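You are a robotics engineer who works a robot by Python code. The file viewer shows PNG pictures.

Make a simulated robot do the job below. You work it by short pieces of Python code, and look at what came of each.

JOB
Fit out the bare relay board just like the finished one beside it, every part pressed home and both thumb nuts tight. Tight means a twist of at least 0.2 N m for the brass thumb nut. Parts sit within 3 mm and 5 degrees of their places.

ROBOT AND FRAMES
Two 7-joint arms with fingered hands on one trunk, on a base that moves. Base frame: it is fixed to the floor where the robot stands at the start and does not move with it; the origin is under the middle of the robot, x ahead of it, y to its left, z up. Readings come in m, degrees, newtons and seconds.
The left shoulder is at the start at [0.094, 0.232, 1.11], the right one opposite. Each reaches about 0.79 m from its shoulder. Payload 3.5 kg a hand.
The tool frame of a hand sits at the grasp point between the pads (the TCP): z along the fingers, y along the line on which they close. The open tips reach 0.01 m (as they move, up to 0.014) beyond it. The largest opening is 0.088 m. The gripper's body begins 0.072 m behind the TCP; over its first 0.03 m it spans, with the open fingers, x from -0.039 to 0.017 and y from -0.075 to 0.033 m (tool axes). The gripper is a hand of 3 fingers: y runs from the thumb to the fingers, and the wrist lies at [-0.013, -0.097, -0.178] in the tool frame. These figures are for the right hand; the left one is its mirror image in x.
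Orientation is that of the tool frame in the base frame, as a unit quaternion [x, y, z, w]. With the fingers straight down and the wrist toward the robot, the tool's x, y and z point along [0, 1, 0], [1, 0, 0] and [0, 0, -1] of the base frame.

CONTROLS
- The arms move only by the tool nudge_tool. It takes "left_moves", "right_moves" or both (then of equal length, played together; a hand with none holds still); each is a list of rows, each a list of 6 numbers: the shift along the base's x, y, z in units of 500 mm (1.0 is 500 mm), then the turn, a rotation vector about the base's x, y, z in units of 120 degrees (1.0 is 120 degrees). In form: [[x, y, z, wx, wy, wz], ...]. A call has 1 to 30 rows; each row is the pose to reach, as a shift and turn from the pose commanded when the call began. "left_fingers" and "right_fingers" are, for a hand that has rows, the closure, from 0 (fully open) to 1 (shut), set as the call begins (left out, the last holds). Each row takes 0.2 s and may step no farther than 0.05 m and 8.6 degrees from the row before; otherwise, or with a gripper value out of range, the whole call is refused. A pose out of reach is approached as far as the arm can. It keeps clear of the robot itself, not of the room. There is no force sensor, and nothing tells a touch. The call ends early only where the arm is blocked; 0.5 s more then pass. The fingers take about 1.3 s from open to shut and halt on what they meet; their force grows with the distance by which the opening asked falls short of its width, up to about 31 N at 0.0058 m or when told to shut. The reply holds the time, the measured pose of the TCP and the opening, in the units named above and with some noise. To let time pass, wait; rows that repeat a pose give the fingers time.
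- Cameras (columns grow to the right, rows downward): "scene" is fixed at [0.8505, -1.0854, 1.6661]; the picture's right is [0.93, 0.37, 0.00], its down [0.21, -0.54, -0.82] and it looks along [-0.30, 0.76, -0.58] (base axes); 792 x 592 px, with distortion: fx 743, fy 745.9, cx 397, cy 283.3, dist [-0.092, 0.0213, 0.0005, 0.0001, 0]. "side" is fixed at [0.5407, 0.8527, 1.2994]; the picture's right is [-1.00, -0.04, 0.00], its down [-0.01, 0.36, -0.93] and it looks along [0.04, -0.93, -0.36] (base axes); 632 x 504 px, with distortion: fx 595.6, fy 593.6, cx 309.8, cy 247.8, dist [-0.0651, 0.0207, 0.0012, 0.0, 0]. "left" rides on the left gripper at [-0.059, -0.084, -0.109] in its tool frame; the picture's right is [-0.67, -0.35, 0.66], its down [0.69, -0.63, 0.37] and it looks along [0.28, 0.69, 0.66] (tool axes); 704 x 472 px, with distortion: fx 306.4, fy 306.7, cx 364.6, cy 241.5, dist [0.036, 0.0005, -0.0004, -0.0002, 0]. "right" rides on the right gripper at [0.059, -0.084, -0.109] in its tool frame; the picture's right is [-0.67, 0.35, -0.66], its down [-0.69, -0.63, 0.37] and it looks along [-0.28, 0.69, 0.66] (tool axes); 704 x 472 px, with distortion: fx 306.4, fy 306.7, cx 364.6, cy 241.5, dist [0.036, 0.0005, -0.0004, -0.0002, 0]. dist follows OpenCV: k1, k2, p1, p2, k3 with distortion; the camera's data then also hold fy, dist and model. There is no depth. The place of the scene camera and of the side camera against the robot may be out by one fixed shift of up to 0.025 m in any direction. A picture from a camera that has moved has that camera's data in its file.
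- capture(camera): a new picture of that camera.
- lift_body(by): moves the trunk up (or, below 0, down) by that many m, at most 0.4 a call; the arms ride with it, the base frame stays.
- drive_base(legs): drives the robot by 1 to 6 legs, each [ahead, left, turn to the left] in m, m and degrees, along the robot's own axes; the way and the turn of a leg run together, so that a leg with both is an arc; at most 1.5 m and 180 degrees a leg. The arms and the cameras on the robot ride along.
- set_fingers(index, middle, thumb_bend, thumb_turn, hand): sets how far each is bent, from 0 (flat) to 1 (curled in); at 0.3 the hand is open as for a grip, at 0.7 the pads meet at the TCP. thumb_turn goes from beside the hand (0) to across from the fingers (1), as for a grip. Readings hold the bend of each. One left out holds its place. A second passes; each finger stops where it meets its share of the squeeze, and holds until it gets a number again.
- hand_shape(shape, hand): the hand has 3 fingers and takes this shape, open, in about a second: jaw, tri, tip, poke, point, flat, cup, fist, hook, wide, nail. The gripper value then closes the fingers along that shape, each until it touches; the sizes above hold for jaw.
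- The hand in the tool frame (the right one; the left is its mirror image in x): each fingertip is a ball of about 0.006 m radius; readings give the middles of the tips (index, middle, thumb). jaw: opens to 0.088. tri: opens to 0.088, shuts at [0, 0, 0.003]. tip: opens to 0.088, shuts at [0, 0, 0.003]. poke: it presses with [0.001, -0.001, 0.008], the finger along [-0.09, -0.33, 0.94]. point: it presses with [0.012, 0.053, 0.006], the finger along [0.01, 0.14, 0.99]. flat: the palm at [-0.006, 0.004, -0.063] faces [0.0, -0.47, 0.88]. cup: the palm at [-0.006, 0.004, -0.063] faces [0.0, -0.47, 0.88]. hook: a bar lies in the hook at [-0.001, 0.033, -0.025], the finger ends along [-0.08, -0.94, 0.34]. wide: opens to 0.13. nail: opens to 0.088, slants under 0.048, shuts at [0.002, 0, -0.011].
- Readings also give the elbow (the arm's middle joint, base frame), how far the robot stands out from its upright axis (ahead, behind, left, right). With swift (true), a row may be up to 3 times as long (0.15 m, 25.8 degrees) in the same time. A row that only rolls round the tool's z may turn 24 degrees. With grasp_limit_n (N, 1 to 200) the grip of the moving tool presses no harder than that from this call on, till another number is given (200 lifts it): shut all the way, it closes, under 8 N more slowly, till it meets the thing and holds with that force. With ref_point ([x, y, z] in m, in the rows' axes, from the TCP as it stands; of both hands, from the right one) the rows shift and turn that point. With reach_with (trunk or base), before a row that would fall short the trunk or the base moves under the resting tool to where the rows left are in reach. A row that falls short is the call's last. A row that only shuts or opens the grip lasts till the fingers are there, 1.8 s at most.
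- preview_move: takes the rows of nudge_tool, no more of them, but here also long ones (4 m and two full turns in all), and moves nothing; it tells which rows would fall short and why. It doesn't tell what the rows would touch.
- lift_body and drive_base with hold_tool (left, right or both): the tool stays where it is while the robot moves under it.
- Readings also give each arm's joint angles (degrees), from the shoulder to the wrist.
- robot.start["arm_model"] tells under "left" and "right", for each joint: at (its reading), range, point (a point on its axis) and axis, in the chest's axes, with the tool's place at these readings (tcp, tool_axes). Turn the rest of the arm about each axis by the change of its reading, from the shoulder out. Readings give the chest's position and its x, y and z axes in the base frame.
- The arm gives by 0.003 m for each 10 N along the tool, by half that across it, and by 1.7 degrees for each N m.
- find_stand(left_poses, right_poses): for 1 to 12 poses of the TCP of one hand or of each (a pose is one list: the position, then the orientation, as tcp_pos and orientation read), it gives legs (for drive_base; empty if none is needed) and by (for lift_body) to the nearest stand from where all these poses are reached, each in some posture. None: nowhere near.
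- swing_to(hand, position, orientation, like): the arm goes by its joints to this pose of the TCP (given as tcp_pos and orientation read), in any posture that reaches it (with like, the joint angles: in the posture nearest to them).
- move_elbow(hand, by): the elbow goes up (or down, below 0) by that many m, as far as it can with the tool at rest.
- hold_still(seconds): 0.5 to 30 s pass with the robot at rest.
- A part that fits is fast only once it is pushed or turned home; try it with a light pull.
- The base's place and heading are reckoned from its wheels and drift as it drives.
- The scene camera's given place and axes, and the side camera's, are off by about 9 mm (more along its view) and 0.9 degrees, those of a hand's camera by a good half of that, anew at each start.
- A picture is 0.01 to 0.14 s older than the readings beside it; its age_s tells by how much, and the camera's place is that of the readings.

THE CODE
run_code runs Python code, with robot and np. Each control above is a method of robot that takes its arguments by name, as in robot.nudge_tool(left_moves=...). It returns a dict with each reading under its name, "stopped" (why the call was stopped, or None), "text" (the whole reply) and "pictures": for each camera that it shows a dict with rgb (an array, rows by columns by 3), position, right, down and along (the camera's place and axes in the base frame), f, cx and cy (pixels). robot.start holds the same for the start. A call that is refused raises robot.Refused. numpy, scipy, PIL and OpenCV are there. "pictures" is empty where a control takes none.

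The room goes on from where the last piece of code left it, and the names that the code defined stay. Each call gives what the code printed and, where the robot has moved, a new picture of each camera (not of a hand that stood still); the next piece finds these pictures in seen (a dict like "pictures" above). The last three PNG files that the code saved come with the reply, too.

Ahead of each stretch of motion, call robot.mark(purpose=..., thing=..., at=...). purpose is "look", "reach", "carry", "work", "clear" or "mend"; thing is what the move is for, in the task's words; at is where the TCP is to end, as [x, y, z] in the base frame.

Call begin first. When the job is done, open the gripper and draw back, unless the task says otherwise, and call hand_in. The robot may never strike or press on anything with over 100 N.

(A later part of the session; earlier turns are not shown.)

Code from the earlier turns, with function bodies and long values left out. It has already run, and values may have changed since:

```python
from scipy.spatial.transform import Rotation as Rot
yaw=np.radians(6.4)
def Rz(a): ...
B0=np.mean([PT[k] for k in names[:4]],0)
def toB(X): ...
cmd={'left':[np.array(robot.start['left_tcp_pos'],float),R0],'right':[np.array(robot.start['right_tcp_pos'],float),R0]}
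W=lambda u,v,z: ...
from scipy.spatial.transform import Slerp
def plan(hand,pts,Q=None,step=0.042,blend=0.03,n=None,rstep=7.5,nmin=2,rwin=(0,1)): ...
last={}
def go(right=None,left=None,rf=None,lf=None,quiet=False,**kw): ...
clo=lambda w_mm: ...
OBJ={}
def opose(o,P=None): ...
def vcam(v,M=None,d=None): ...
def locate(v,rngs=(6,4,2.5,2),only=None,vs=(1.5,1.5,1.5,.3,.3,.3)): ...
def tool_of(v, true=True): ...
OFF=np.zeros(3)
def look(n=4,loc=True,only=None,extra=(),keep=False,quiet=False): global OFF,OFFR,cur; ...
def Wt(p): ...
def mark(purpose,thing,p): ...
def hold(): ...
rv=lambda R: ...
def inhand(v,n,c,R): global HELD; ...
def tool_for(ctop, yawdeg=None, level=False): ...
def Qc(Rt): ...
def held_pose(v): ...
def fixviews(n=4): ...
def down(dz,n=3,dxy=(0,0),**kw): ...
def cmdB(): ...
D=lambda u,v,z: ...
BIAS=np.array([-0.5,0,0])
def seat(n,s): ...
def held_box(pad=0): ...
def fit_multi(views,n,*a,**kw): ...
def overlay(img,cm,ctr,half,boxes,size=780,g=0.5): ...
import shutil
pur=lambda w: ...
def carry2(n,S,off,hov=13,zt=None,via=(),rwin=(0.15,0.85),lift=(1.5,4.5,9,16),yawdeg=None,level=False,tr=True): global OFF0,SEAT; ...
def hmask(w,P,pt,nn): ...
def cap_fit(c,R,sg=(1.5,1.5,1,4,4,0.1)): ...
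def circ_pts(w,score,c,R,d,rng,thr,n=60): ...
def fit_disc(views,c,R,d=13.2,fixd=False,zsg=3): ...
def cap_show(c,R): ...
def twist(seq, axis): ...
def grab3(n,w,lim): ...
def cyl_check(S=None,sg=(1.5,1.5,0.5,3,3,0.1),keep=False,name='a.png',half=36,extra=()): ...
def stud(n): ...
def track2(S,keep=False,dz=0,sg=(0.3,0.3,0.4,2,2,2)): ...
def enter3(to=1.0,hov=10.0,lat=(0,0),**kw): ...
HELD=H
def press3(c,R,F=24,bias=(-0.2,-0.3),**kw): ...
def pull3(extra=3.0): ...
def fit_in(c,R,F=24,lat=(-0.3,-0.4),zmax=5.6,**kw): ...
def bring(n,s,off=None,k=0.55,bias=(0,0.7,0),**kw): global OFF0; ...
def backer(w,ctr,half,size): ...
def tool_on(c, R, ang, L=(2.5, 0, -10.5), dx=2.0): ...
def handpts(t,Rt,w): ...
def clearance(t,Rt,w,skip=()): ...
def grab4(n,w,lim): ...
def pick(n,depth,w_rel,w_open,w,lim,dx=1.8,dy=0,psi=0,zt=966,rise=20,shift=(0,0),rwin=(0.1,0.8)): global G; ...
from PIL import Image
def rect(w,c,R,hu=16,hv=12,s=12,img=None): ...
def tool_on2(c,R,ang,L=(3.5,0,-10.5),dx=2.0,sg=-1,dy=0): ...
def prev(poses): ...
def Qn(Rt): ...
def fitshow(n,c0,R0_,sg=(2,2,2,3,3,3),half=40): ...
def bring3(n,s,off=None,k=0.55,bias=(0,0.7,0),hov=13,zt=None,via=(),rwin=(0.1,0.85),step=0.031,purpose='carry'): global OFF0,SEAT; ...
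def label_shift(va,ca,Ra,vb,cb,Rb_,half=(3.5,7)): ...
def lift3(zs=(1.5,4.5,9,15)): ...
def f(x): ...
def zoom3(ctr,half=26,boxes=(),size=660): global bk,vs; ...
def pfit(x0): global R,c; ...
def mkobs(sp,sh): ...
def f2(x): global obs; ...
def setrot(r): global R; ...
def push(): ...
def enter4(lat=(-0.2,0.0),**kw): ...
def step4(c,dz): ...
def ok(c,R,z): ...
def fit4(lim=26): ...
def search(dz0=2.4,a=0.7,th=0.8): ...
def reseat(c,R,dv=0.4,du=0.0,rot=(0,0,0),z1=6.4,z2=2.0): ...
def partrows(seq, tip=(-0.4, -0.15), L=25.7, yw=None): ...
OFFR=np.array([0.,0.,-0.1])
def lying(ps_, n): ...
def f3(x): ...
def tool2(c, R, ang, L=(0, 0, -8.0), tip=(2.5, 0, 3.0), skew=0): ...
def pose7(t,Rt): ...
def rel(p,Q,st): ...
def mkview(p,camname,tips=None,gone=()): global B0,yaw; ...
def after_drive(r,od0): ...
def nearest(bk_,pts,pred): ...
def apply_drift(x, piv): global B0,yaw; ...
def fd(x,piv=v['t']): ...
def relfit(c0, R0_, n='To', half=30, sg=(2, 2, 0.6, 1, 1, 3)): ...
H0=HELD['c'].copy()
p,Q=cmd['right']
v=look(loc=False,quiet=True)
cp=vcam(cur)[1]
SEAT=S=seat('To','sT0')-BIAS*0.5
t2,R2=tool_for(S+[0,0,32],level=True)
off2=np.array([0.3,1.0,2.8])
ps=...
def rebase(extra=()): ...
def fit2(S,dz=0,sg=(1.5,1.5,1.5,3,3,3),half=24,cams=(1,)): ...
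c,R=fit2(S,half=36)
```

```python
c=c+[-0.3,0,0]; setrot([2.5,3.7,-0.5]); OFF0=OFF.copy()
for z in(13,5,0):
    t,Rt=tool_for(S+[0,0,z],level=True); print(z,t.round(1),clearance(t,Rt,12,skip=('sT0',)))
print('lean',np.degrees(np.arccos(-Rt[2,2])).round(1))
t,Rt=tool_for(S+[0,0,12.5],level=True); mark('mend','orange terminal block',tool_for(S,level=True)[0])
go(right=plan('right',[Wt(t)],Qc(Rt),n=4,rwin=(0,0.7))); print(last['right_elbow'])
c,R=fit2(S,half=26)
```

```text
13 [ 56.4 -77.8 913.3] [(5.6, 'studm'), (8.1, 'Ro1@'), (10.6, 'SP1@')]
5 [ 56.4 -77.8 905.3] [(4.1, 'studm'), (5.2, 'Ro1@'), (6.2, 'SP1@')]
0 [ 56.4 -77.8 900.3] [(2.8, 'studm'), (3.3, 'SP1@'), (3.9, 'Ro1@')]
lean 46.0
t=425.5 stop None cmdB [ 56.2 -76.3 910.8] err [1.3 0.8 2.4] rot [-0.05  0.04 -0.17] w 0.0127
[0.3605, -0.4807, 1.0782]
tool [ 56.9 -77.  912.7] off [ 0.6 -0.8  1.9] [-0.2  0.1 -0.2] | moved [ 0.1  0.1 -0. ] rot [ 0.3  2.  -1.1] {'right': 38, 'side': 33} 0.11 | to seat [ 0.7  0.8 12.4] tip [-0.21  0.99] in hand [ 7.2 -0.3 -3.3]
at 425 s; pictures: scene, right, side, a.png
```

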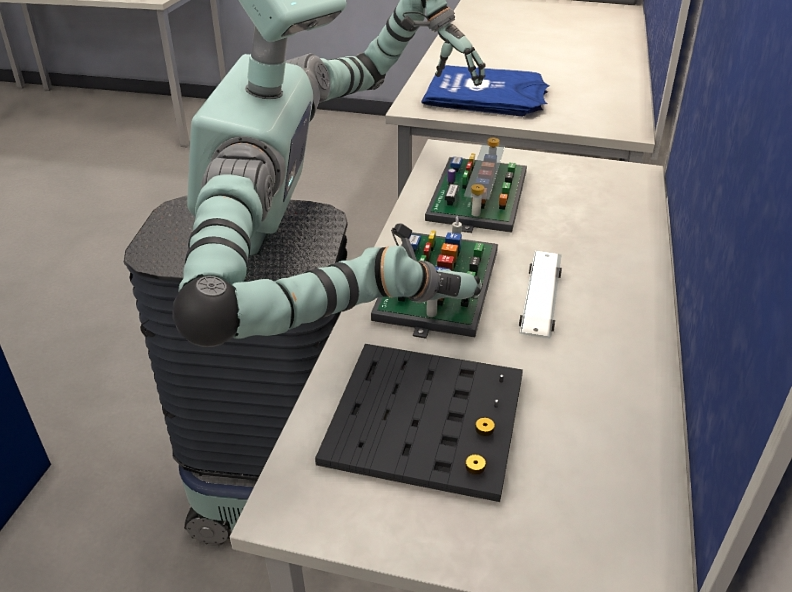

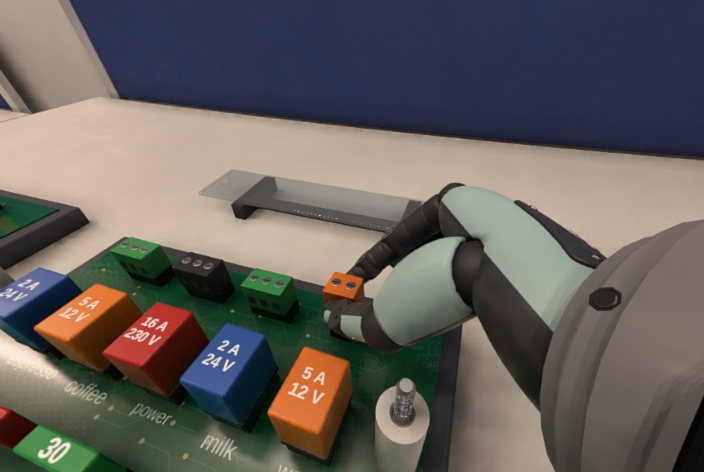

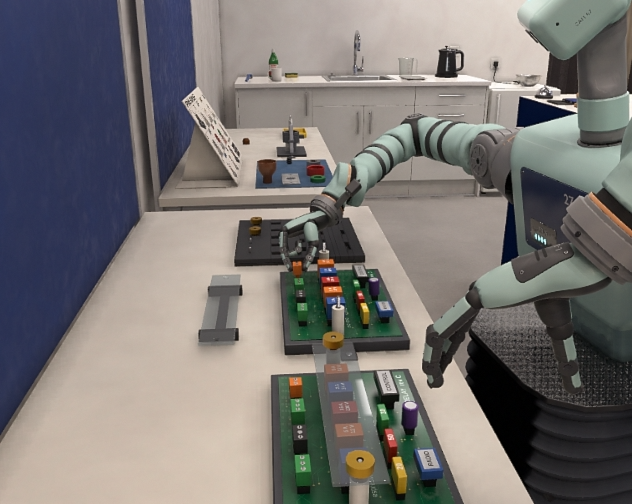

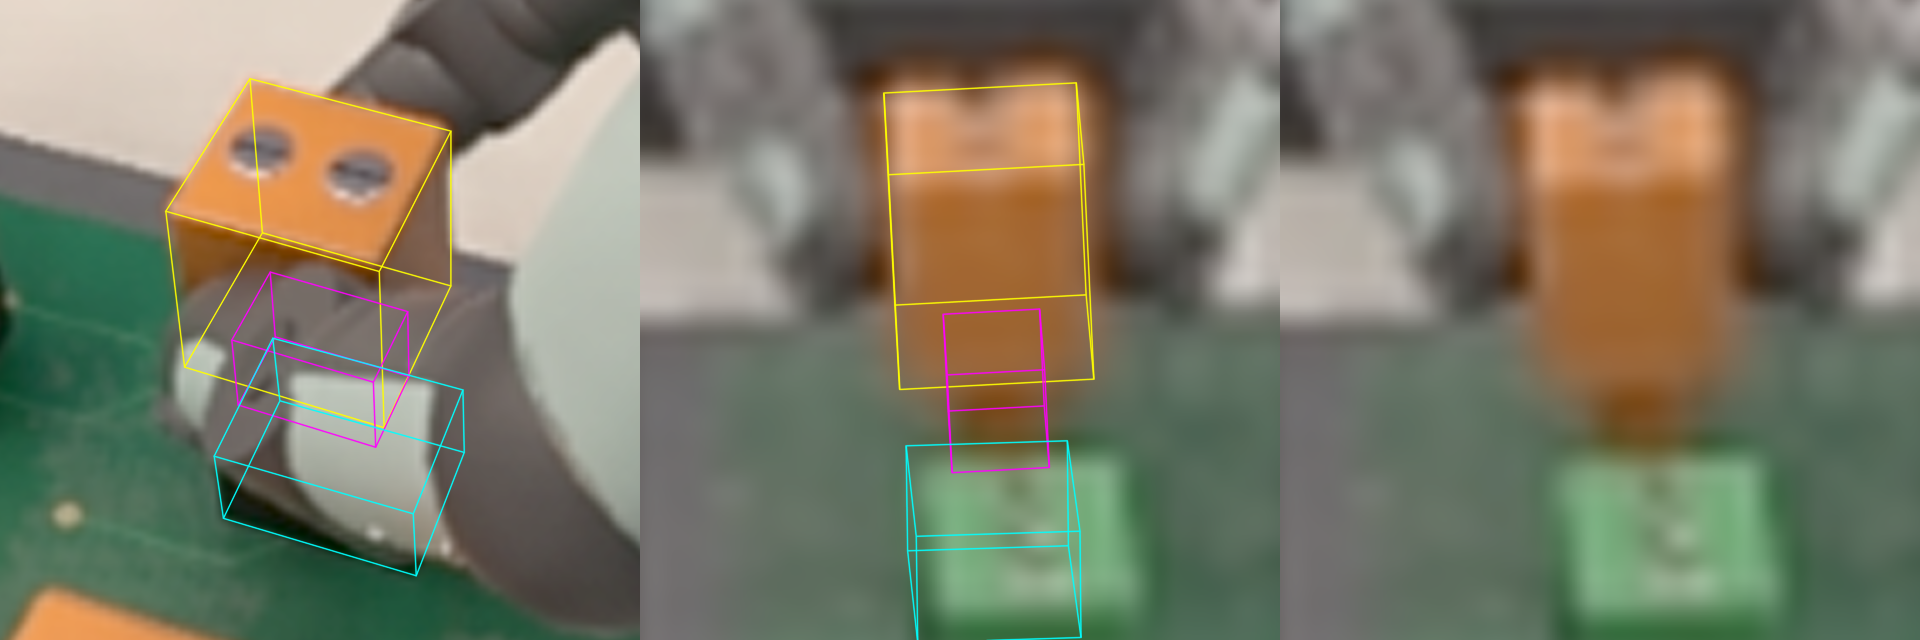

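```python
OFF0=OFF.copy(); p,Q=cmd['right']
go(right=twist([(0.4,-0.4,-1.0,-2.2),(0.4,-0.4,-1.0,-4.6),(1.2,-0.4,-1.0,-6.4),(0.0,-0.4,-1.0,-7.6),(0.4,-0.4,-1.0,-8.4)],S))
c,R=fit2(S,half=24,sg=(0.8,0.8,0.8,3,3,2)); print('push',((OFF[2]-OFF0[2])/0.25).round(1))
```

```text
t=426.7 stop None cmdB [ 55.8 -77.3 902.4] err [ 0.9 -0.4  3.1] rot [-0.09  0.1  -0.09] w 0.012
tool [ 56.4 -77.7 906.4] off [ 0.6 -0.4  4. ] [-0.2  0.2 -0.2] | moved [-0.6  0.5  0.4] rot [-4.3 -0.5  0.5] {'right': 51, 'side': 26} 0.16 | to seat [-0.4  0.7  6.5] tip [-0.19 -1.25] in hand [ 7.9 -1.  -3.2]
push 8.5
at 427 s; pictures: scene, right, side, a.png
```

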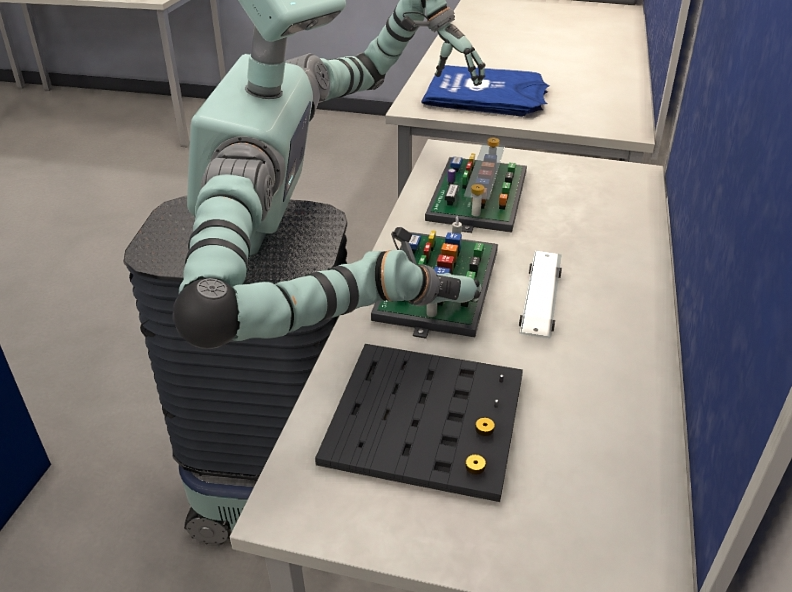

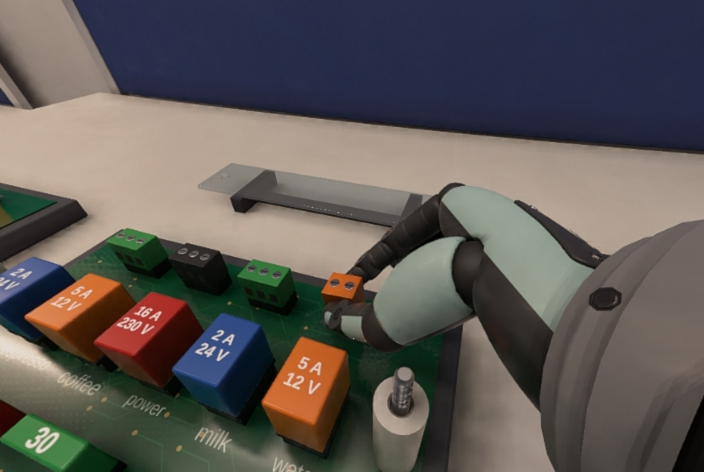

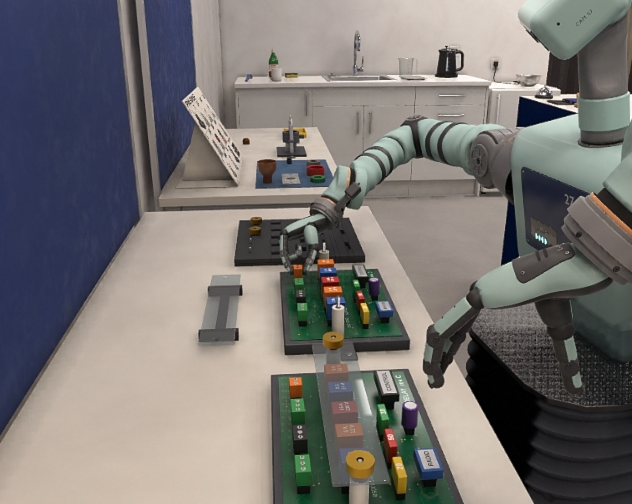

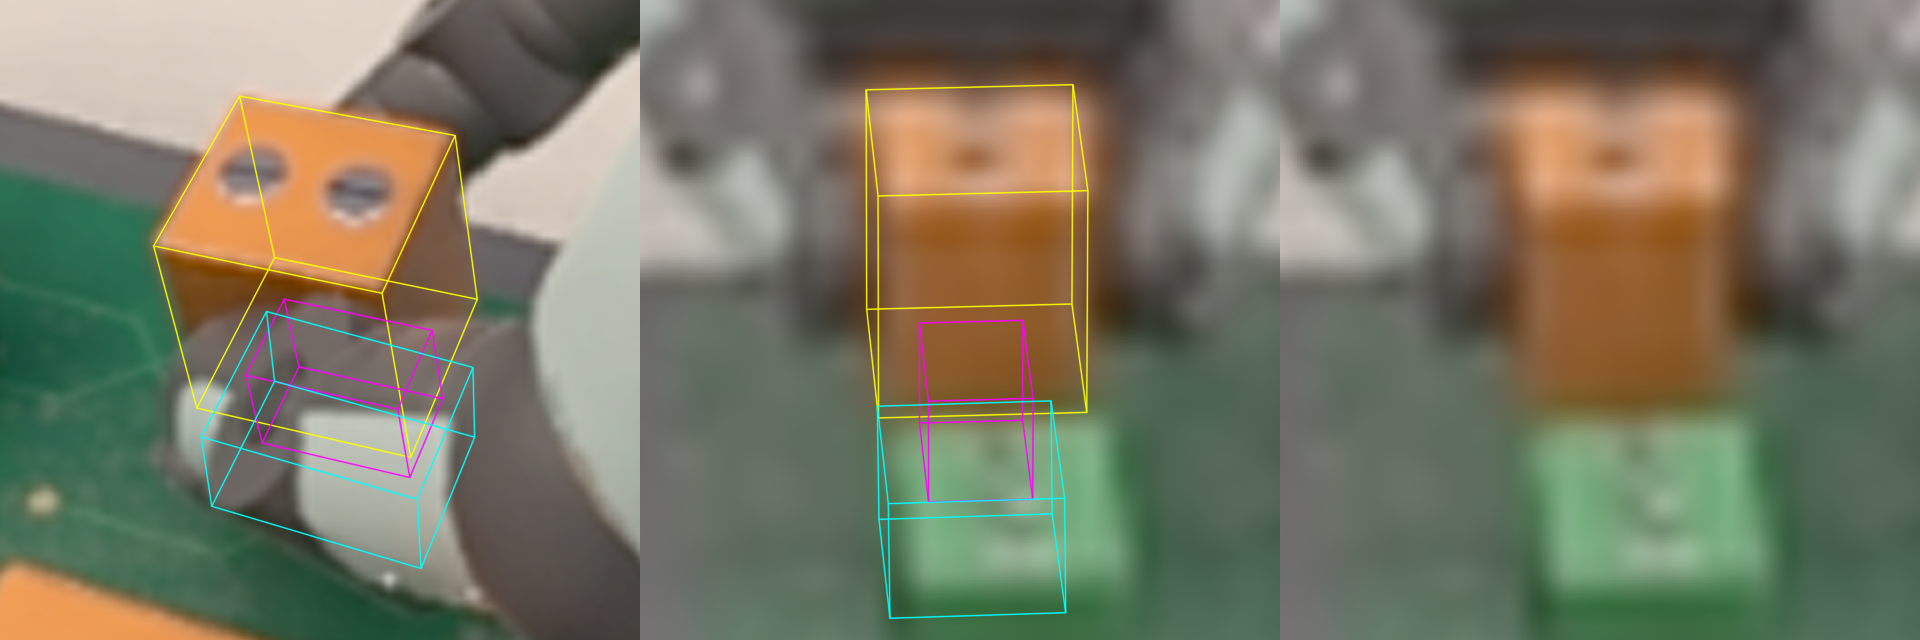

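```python
setrot([-4.3,-0.9,0.5]); t,Rt=tool_for(S,level=True); g=t-np.r_[OFF[0],OFF0[1]+0.15,OFF0[2]]+[-0.25,0.0,0]; p=cmdB(); Q=Qc(Rt); print((g-p).round(2),clearance(t+[0,0,4],Rt,12,skip=('sT0',)))
sl2=Slerp([0,1],Rot.from_quat([cmd['right'][1].as_quat(),Q.as_quat()]))
ps=[(W(p[0],p[1],g[2]+7.2),sl2(0)),(W(*((p+g)/2*[1,1,0]+[0,0,g[2]+8.6])),sl2(0.6)),(W(*(g+[0,0,8.4])),Q)]+[(W(*(g+[0,0,z])),Q) for z in(7.0,5.6,4.4)]
go(right=ps)
c,R=fit2(S,half=24,sg=(0.8,0.8,0.8,3,3,2)); print('push',((OFF[2]-OFF0[2])/0.25).round(1))
```

```text
[ 0.01  0.08 -4.62] [(4.7, 'SP1@'), (5.1, 'studm'), (5.7, 'Ro1@')]
t=428.2 stop None cmdB [ 55.9 -77.2 902.2] err [-0.1  0.1  2.5] rot [-0.33  0.06  0.26] w 0.0128
tool [ 56.3 -78.1 905.6] off [ 0.4 -0.9  3.4] [-0.3  0.1  0.1] | moved [ 0.3 -0.   0.3] rot [ 0.   0.3 -0.1] {'right': 44, 'side': 26} 0.1 | to seat [-0.2 -0.4  6.2] tip [-0.28 -0.36] in hand [ 8.1 -0.7 -3.5]
push 6.1
at 428 s; pictures: scene, right, side, a.png
```

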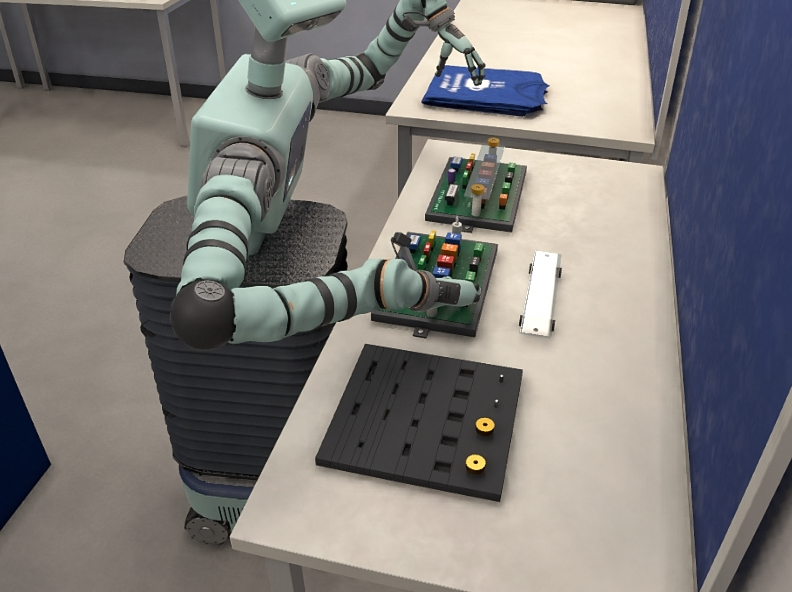

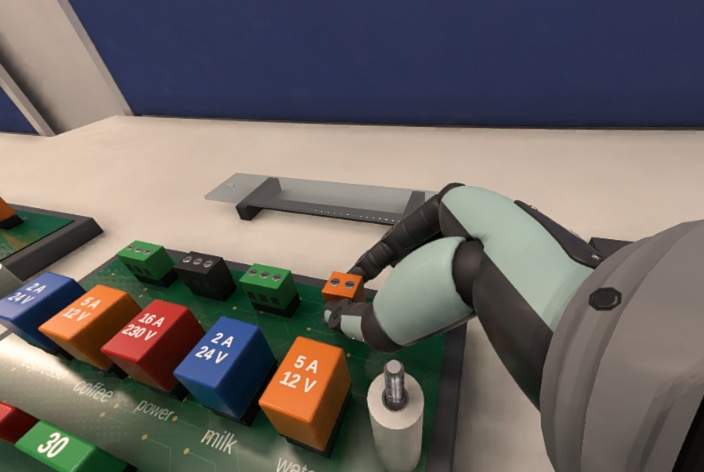

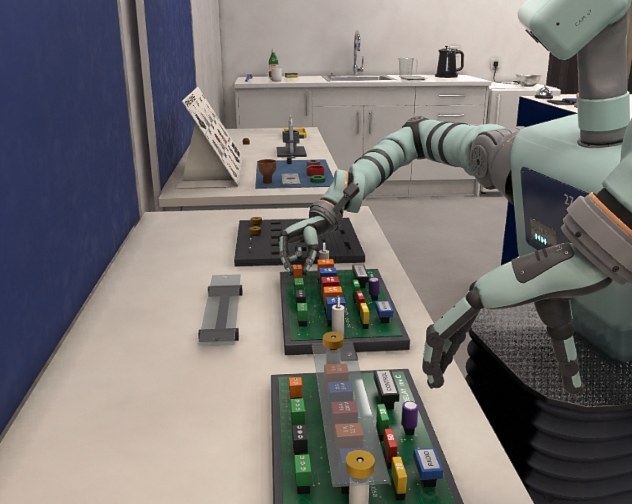

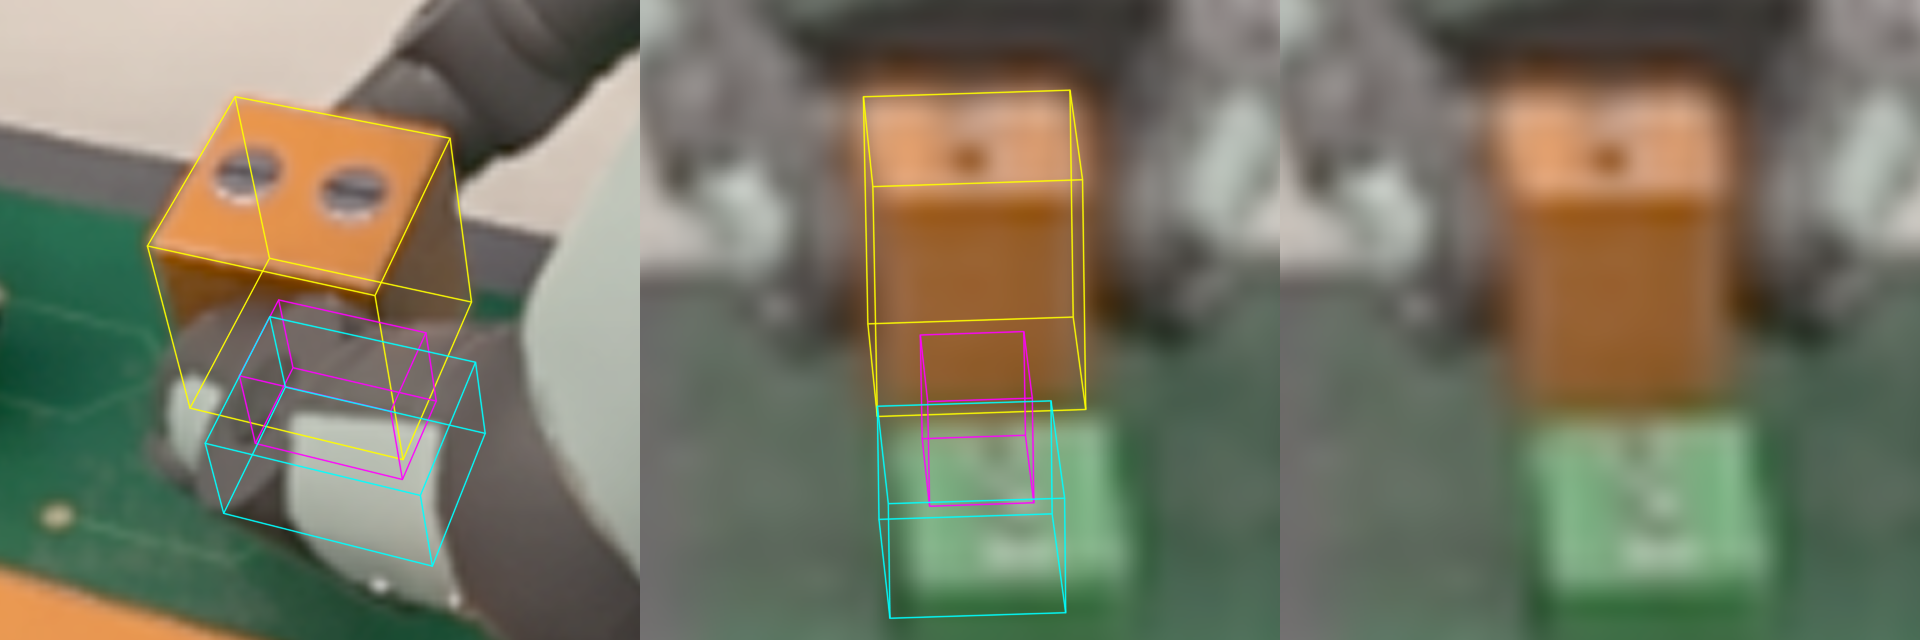

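```python
mark('work','orange terminal block',tool_for(S,level=True)[0])
p,Q=cmd['right']; go(right=[(p,Q)]+[(p+D(0,0.1,-z),Q) for z in(1.0,2.4)],grasp_limit_n=20); print(np.round(np.array(last['right_fingertips'])*1000,1).tolist())
c,R=fit2(S,half=24,dz=0.3,sg=(0.8,0.8,0.8,3,3,2)); print('push',((OFF[2]-OFF0[2])/0.25).round(1))
```

```text
t=429.2 stop None cmdB [ 55.9 -77.1 899.8] err [1.3 0.8 3.2] rot [-0.16 -0.14  0.27] w 0.0112
[[1.2, 9.6, 3.5], [-7.5, -1.6, -49.5], [0.9, -11.5, 1.8]]
tool [ 56.1 -77.7 904.2] off [ 0.3 -0.6  4.4] [-0.2 -0.2  0.1] | moved [0.2 0.6 0.6] rot [-2.1  0.  -0.2] {'right': 46, 'side': 26} 0.12 | to seat [-0.2  0.6  5.7] tip [-0.21 -0.32] in hand [ 9.2 -0.5 -3.6]
push 10.0
at 429 s; pictures: scene, side, a.png
```

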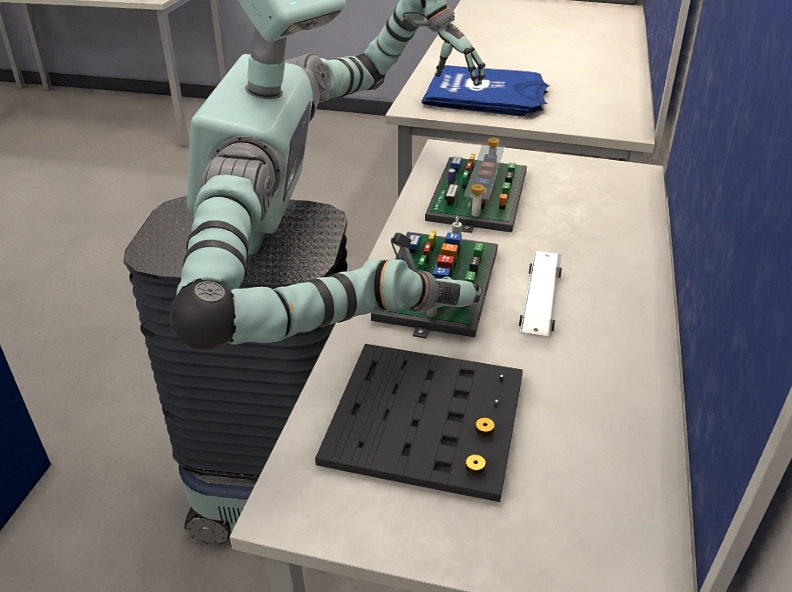

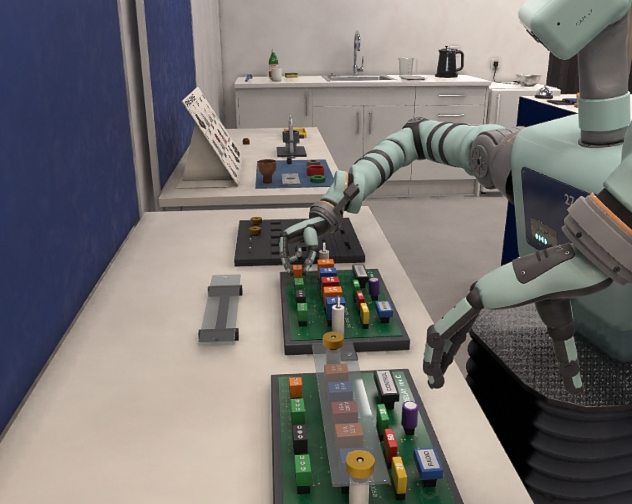

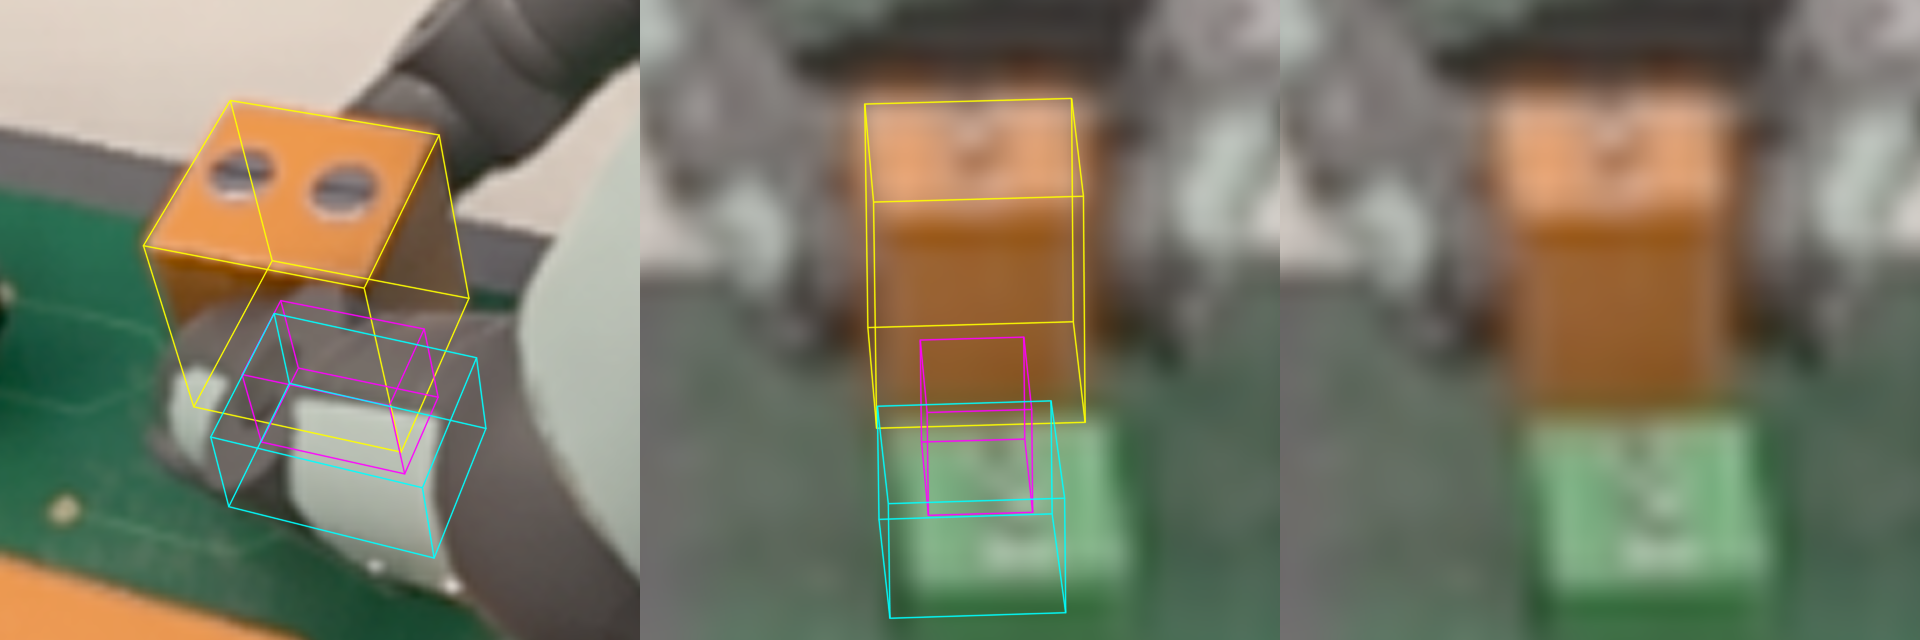

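```python
p,Q=cmd['right']; go(right=[(p+D(0,dv,-z),Q) for dv,z in((-0.7,0.3),(-1.2,1.7),(-1.6,3.3))],grasp_limit_n=28); print(np.round(np.array(last['right_fingertips'])*1000,1).tolist())
c,R=fit2(S,half=24,dz=0.5,sg=(0.8,0.8,1,3,3,2)); print('push',((OFF[2]-OFF0[2])/0.25).round(1))
```

```text
t=430.3 stop None cmdB [ 55.9 -78.7 896.5] err [-0.1 -0.   4.6] rot [-0.2  -0.17  0.34] w 0.011
[[2.3, 10.0, 3.5], [-7.5, -1.6, -49.5], [1.7, -11.7, 1.9]]
tool [ 55.5 -79.5 901.6] off [-0.3 -0.8  5.1] [-0.2 -0.2  0.2] | moved [-0.4  0.4  0.7] rot [ 0.5 -2.3  0.3] {'right': 47, 'side': 25} 0.14 | to seat [-1.2 -0.7  4.4] tip [-0.2 -0.5] in hand [10.4 -1.  -4. ]
push 13.1
at 430 s; pictures: scene, side, a.png
```

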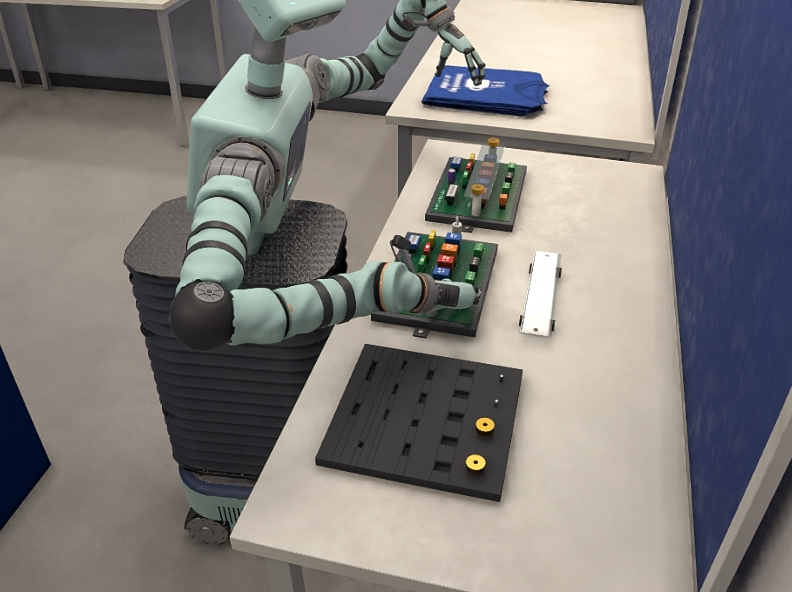

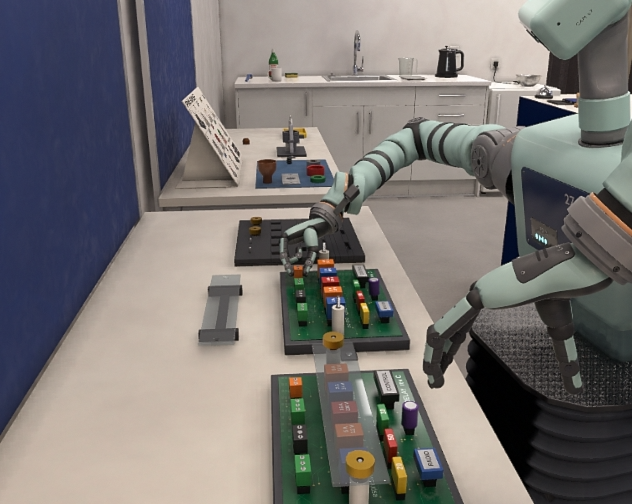

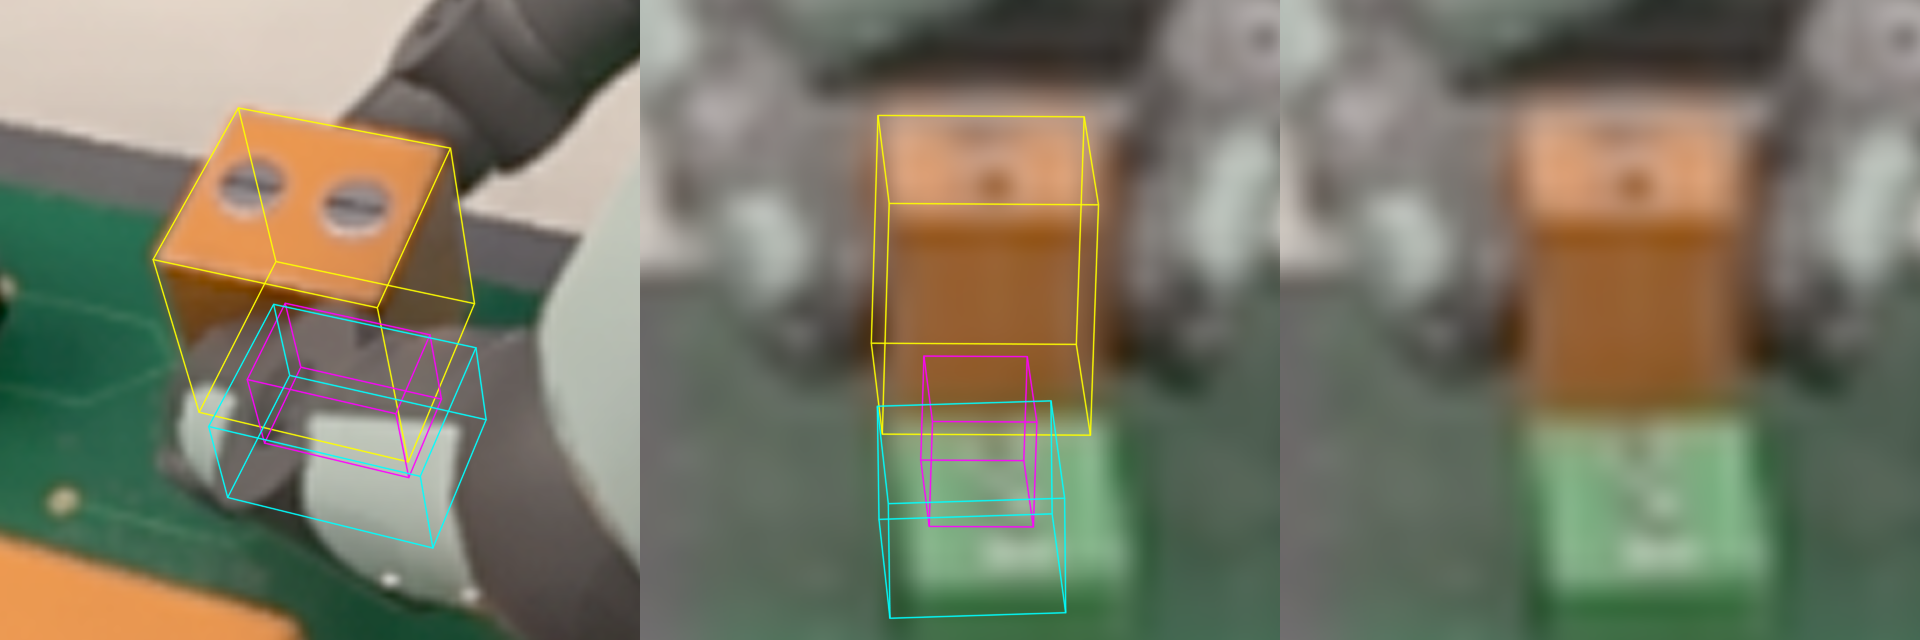

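```python
p,Q=cmd['right']; go(right=[(p+D(du,dv,-z),Q) for du,dv,z in((0.7,0.1,0.4),(0.9,0,1.6),(0.9,-0.1,3.0))]); print(np.round(np.array(last['right_fingertips'])*1000,1).tolist())
c,R=fit2(S,half=24,dz=0.0,sg=(0.8,0.8,1.5,3,3,2)); print('push',((OFF[2]-OFF0[2])/0.25).round(1),clearance(cur['t'],cur['Rt'],11,skip=('sT0',)))
```

```text
t=431.2 stop None cmdB [ 56.8 -78.8 893.5] err [0.5 0.1 6. ] rot [-0.09 -0.21  0.23] w 0.0118
[[-0.1, 10.3, 3.9], [-7.3, -1.7, -49.9], [2.1, -11.7, 2.5]]
tool [ 56.8 -79.3 899.4] off [-0.  -0.5  5.9] [-0.2 -0.2  0.2] | moved [ 0.6 -1.1 -0. ] rot [ 2.9  2.2 -3.4] {'right': 45, 'side': 23} 0.09 | to seat [ 0.6 -1.6  2.1] tip [-0.36 -0.3 ] in hand [ 9.6 -0.4 -4.8]
push 16.0 [(2.6, 'SP1@'), (3.9, 'pcb'), (5.8, 'studm')]
at 431 s; pictures: scene, side, a.png
```

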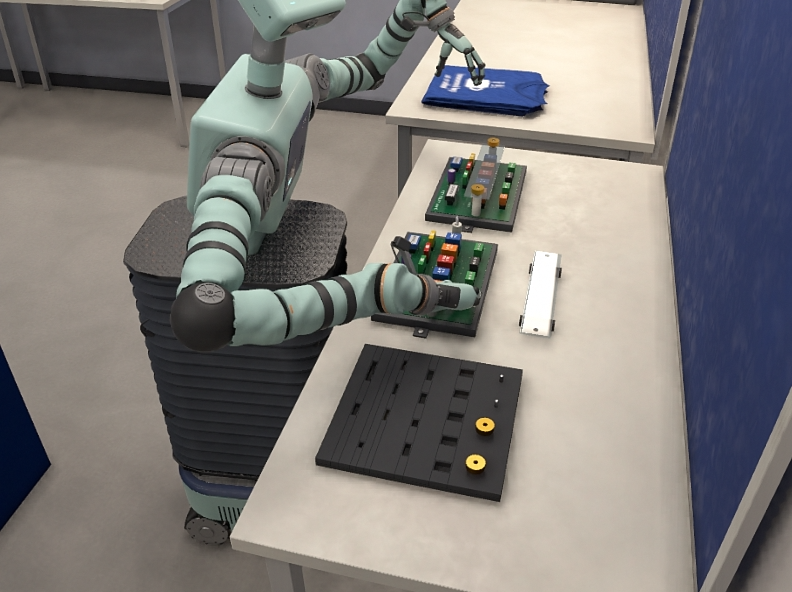

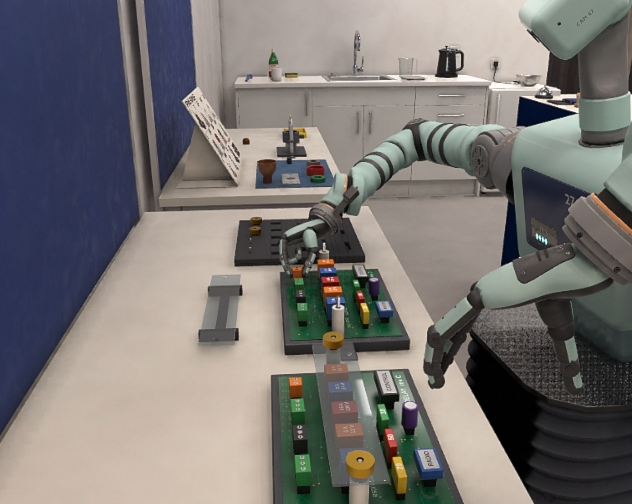

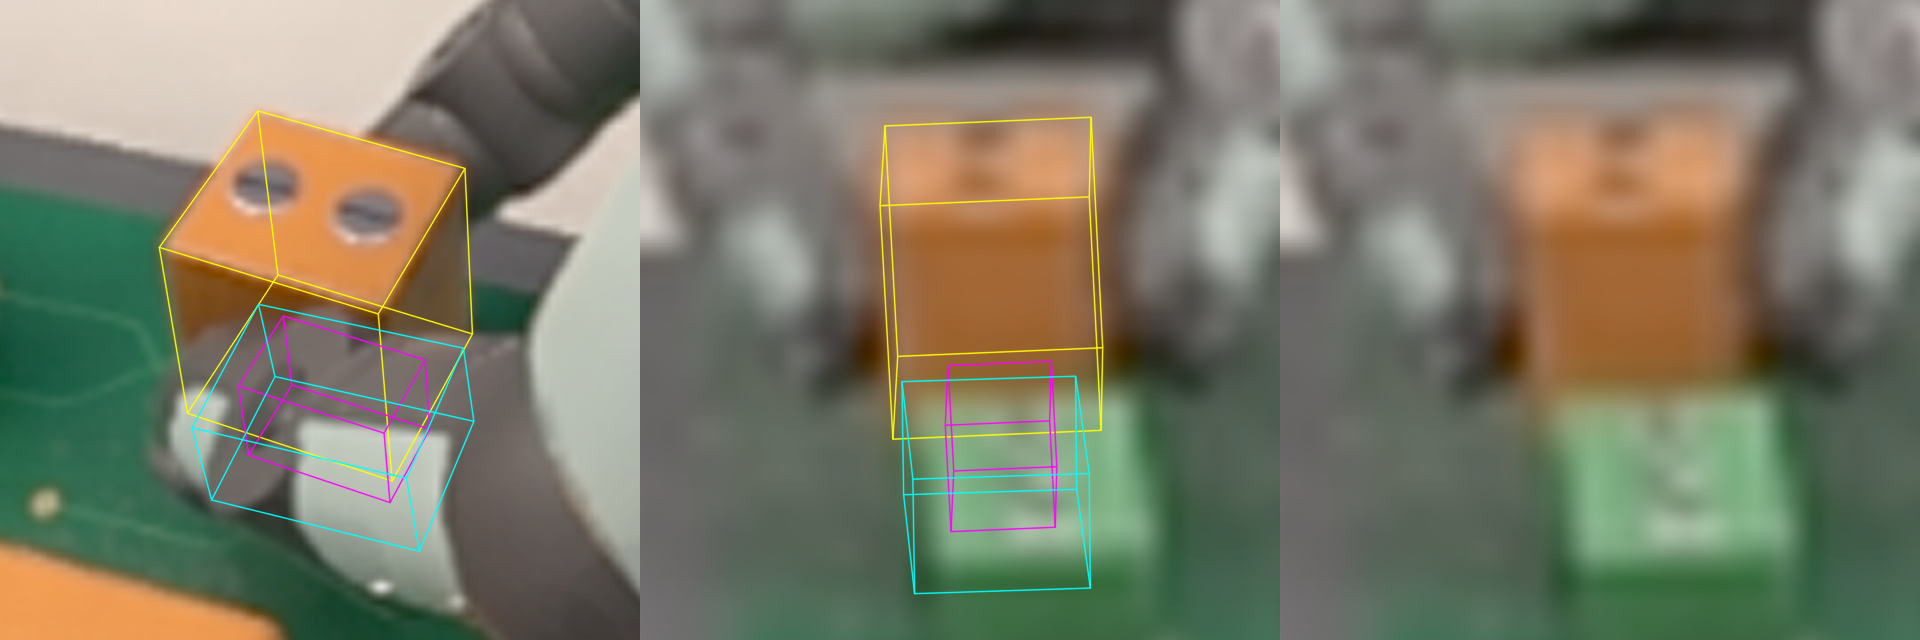

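```python
go(right=twist([(0.8,-0.4,0.9,-0.3),(1.2,-0.5,1.1,-1.8),(1.2,-0.5,1.1,-3.4)],S)); print(np.round(np.array(last['right_fingertips'])*1000,1).tolist())
c,R=fit2(S,half=24,dz=0.0,sg=(0.8,0.8,1.5,3,3,2)); print('push',((OFF[2]-OFF0[2])/0.25).round(1),clearance(cur['t'],cur['Rt'],11,skip=('sT0',)))
```

```text
t=432.3 stop None cmdB [ 56.3 -77.7 890.1] err [0.2 0.7 6.5] rot [ 0.22 -0.4  -0.05] w 0.0122
[[1.4, 9.9, 1.8], [-7.3, -1.7, -49.9], [1.3, -12.1, 1.6]]
tool [ 56.7 -78.5 897.2] off [ 0.3 -0.9  7.1] [ 0.1 -0.4 -0. ] | moved [-0.1  0.7  0.2] rot [-1.2  0.6 -3.1] {'right': 53, 'side': 21} 0.1 | to seat [ 0.3 -0.2  0.1] tip [-0.04 -0.74] in hand [10.3 -0.5 -4.4]
push 20.9 [(1.8, 'pcb'), (2.0, 'SP1@'), (4.1, 'frame')]
at 432 s; pictures: scene, side, a.png
```

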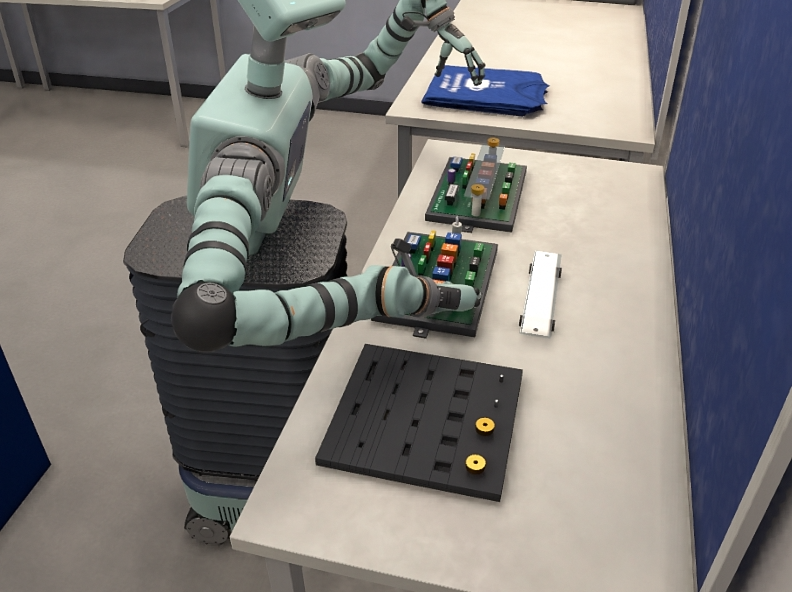

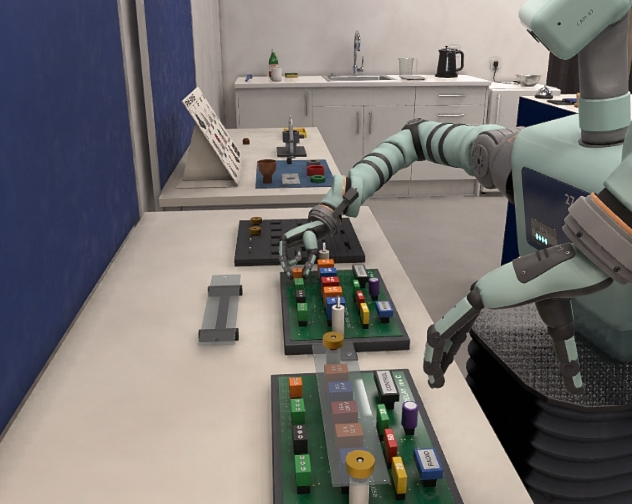

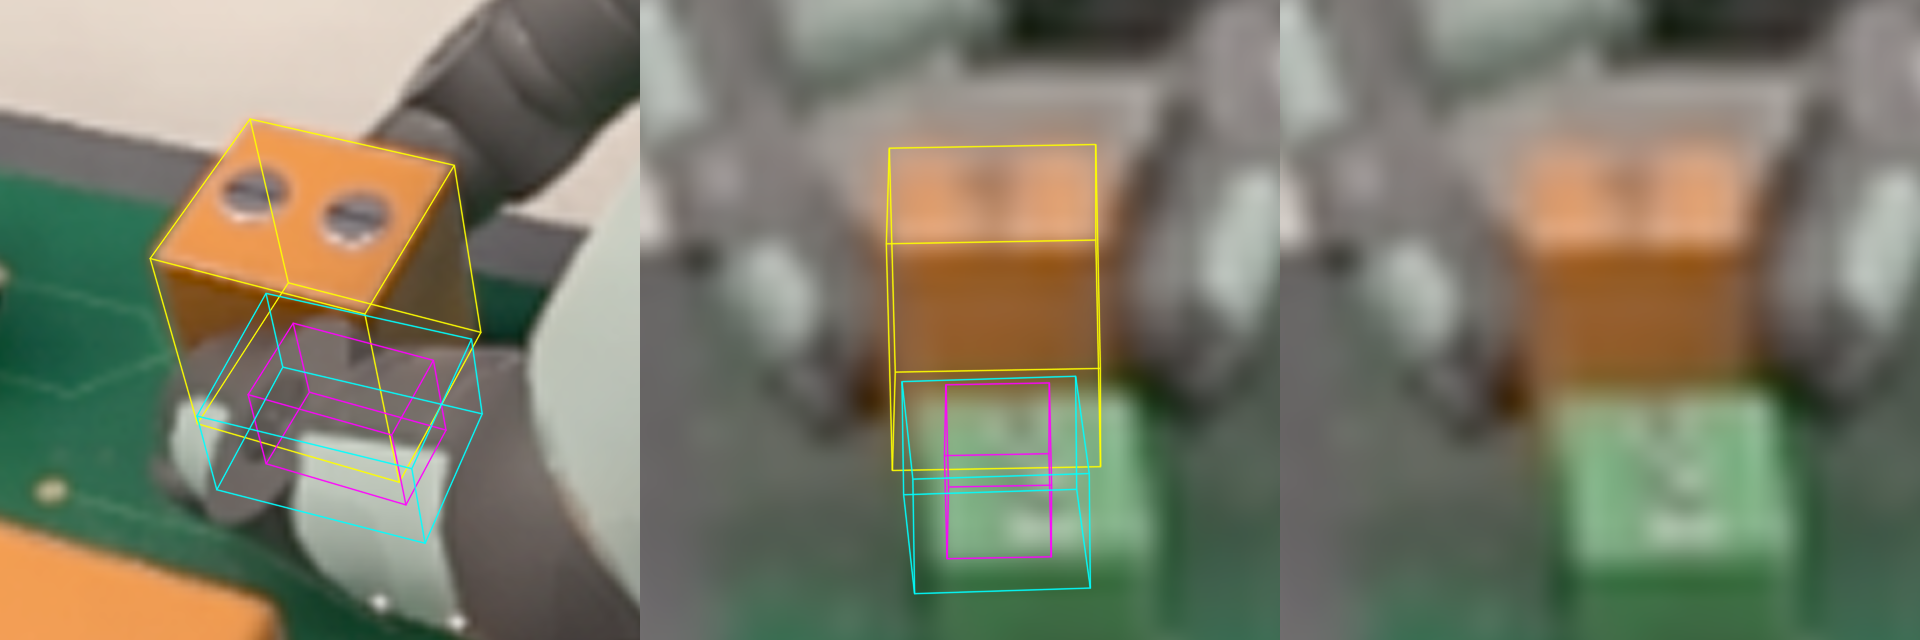

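```python
go(right=twist([(1.2,-0.1,0.1,2.0),(1.6,-0.2,0.5,5.5),(1.6,-0.2,0.8,8.2)],S))
c,R=fit2(S,half=24,dz=-(cur['t'][2]*0+2.3),sg=(0.8,0.8,1.5,3,3,2)); print('push',((OFF[2]-OFF0[2])/0.25).round(1))
```

```text
t=433.4 stop None cmdB [ 56.2 -76.8 898.3] err [ 0.4 -0.9  2.4] rot [ 0.22 -0.21 -0.13] w 0.0102
tool [ 56.4 -78.1 899.7] off [ 0.2 -1.2  1.4] [ 0.2 -0.1 -0.3] | moved [-0.3 -0.5 -0.3] rot [-0.7 -1.4  1.7] {'right': 50, 'side': 22} 0.14 | to seat [-0.3 -0.2  0. ] tip [ 0.32 -0.53] in hand [ 7.9 -0.9 -3.1]
push -1.8
at 433 s; pictures: scene, side, a.png
```

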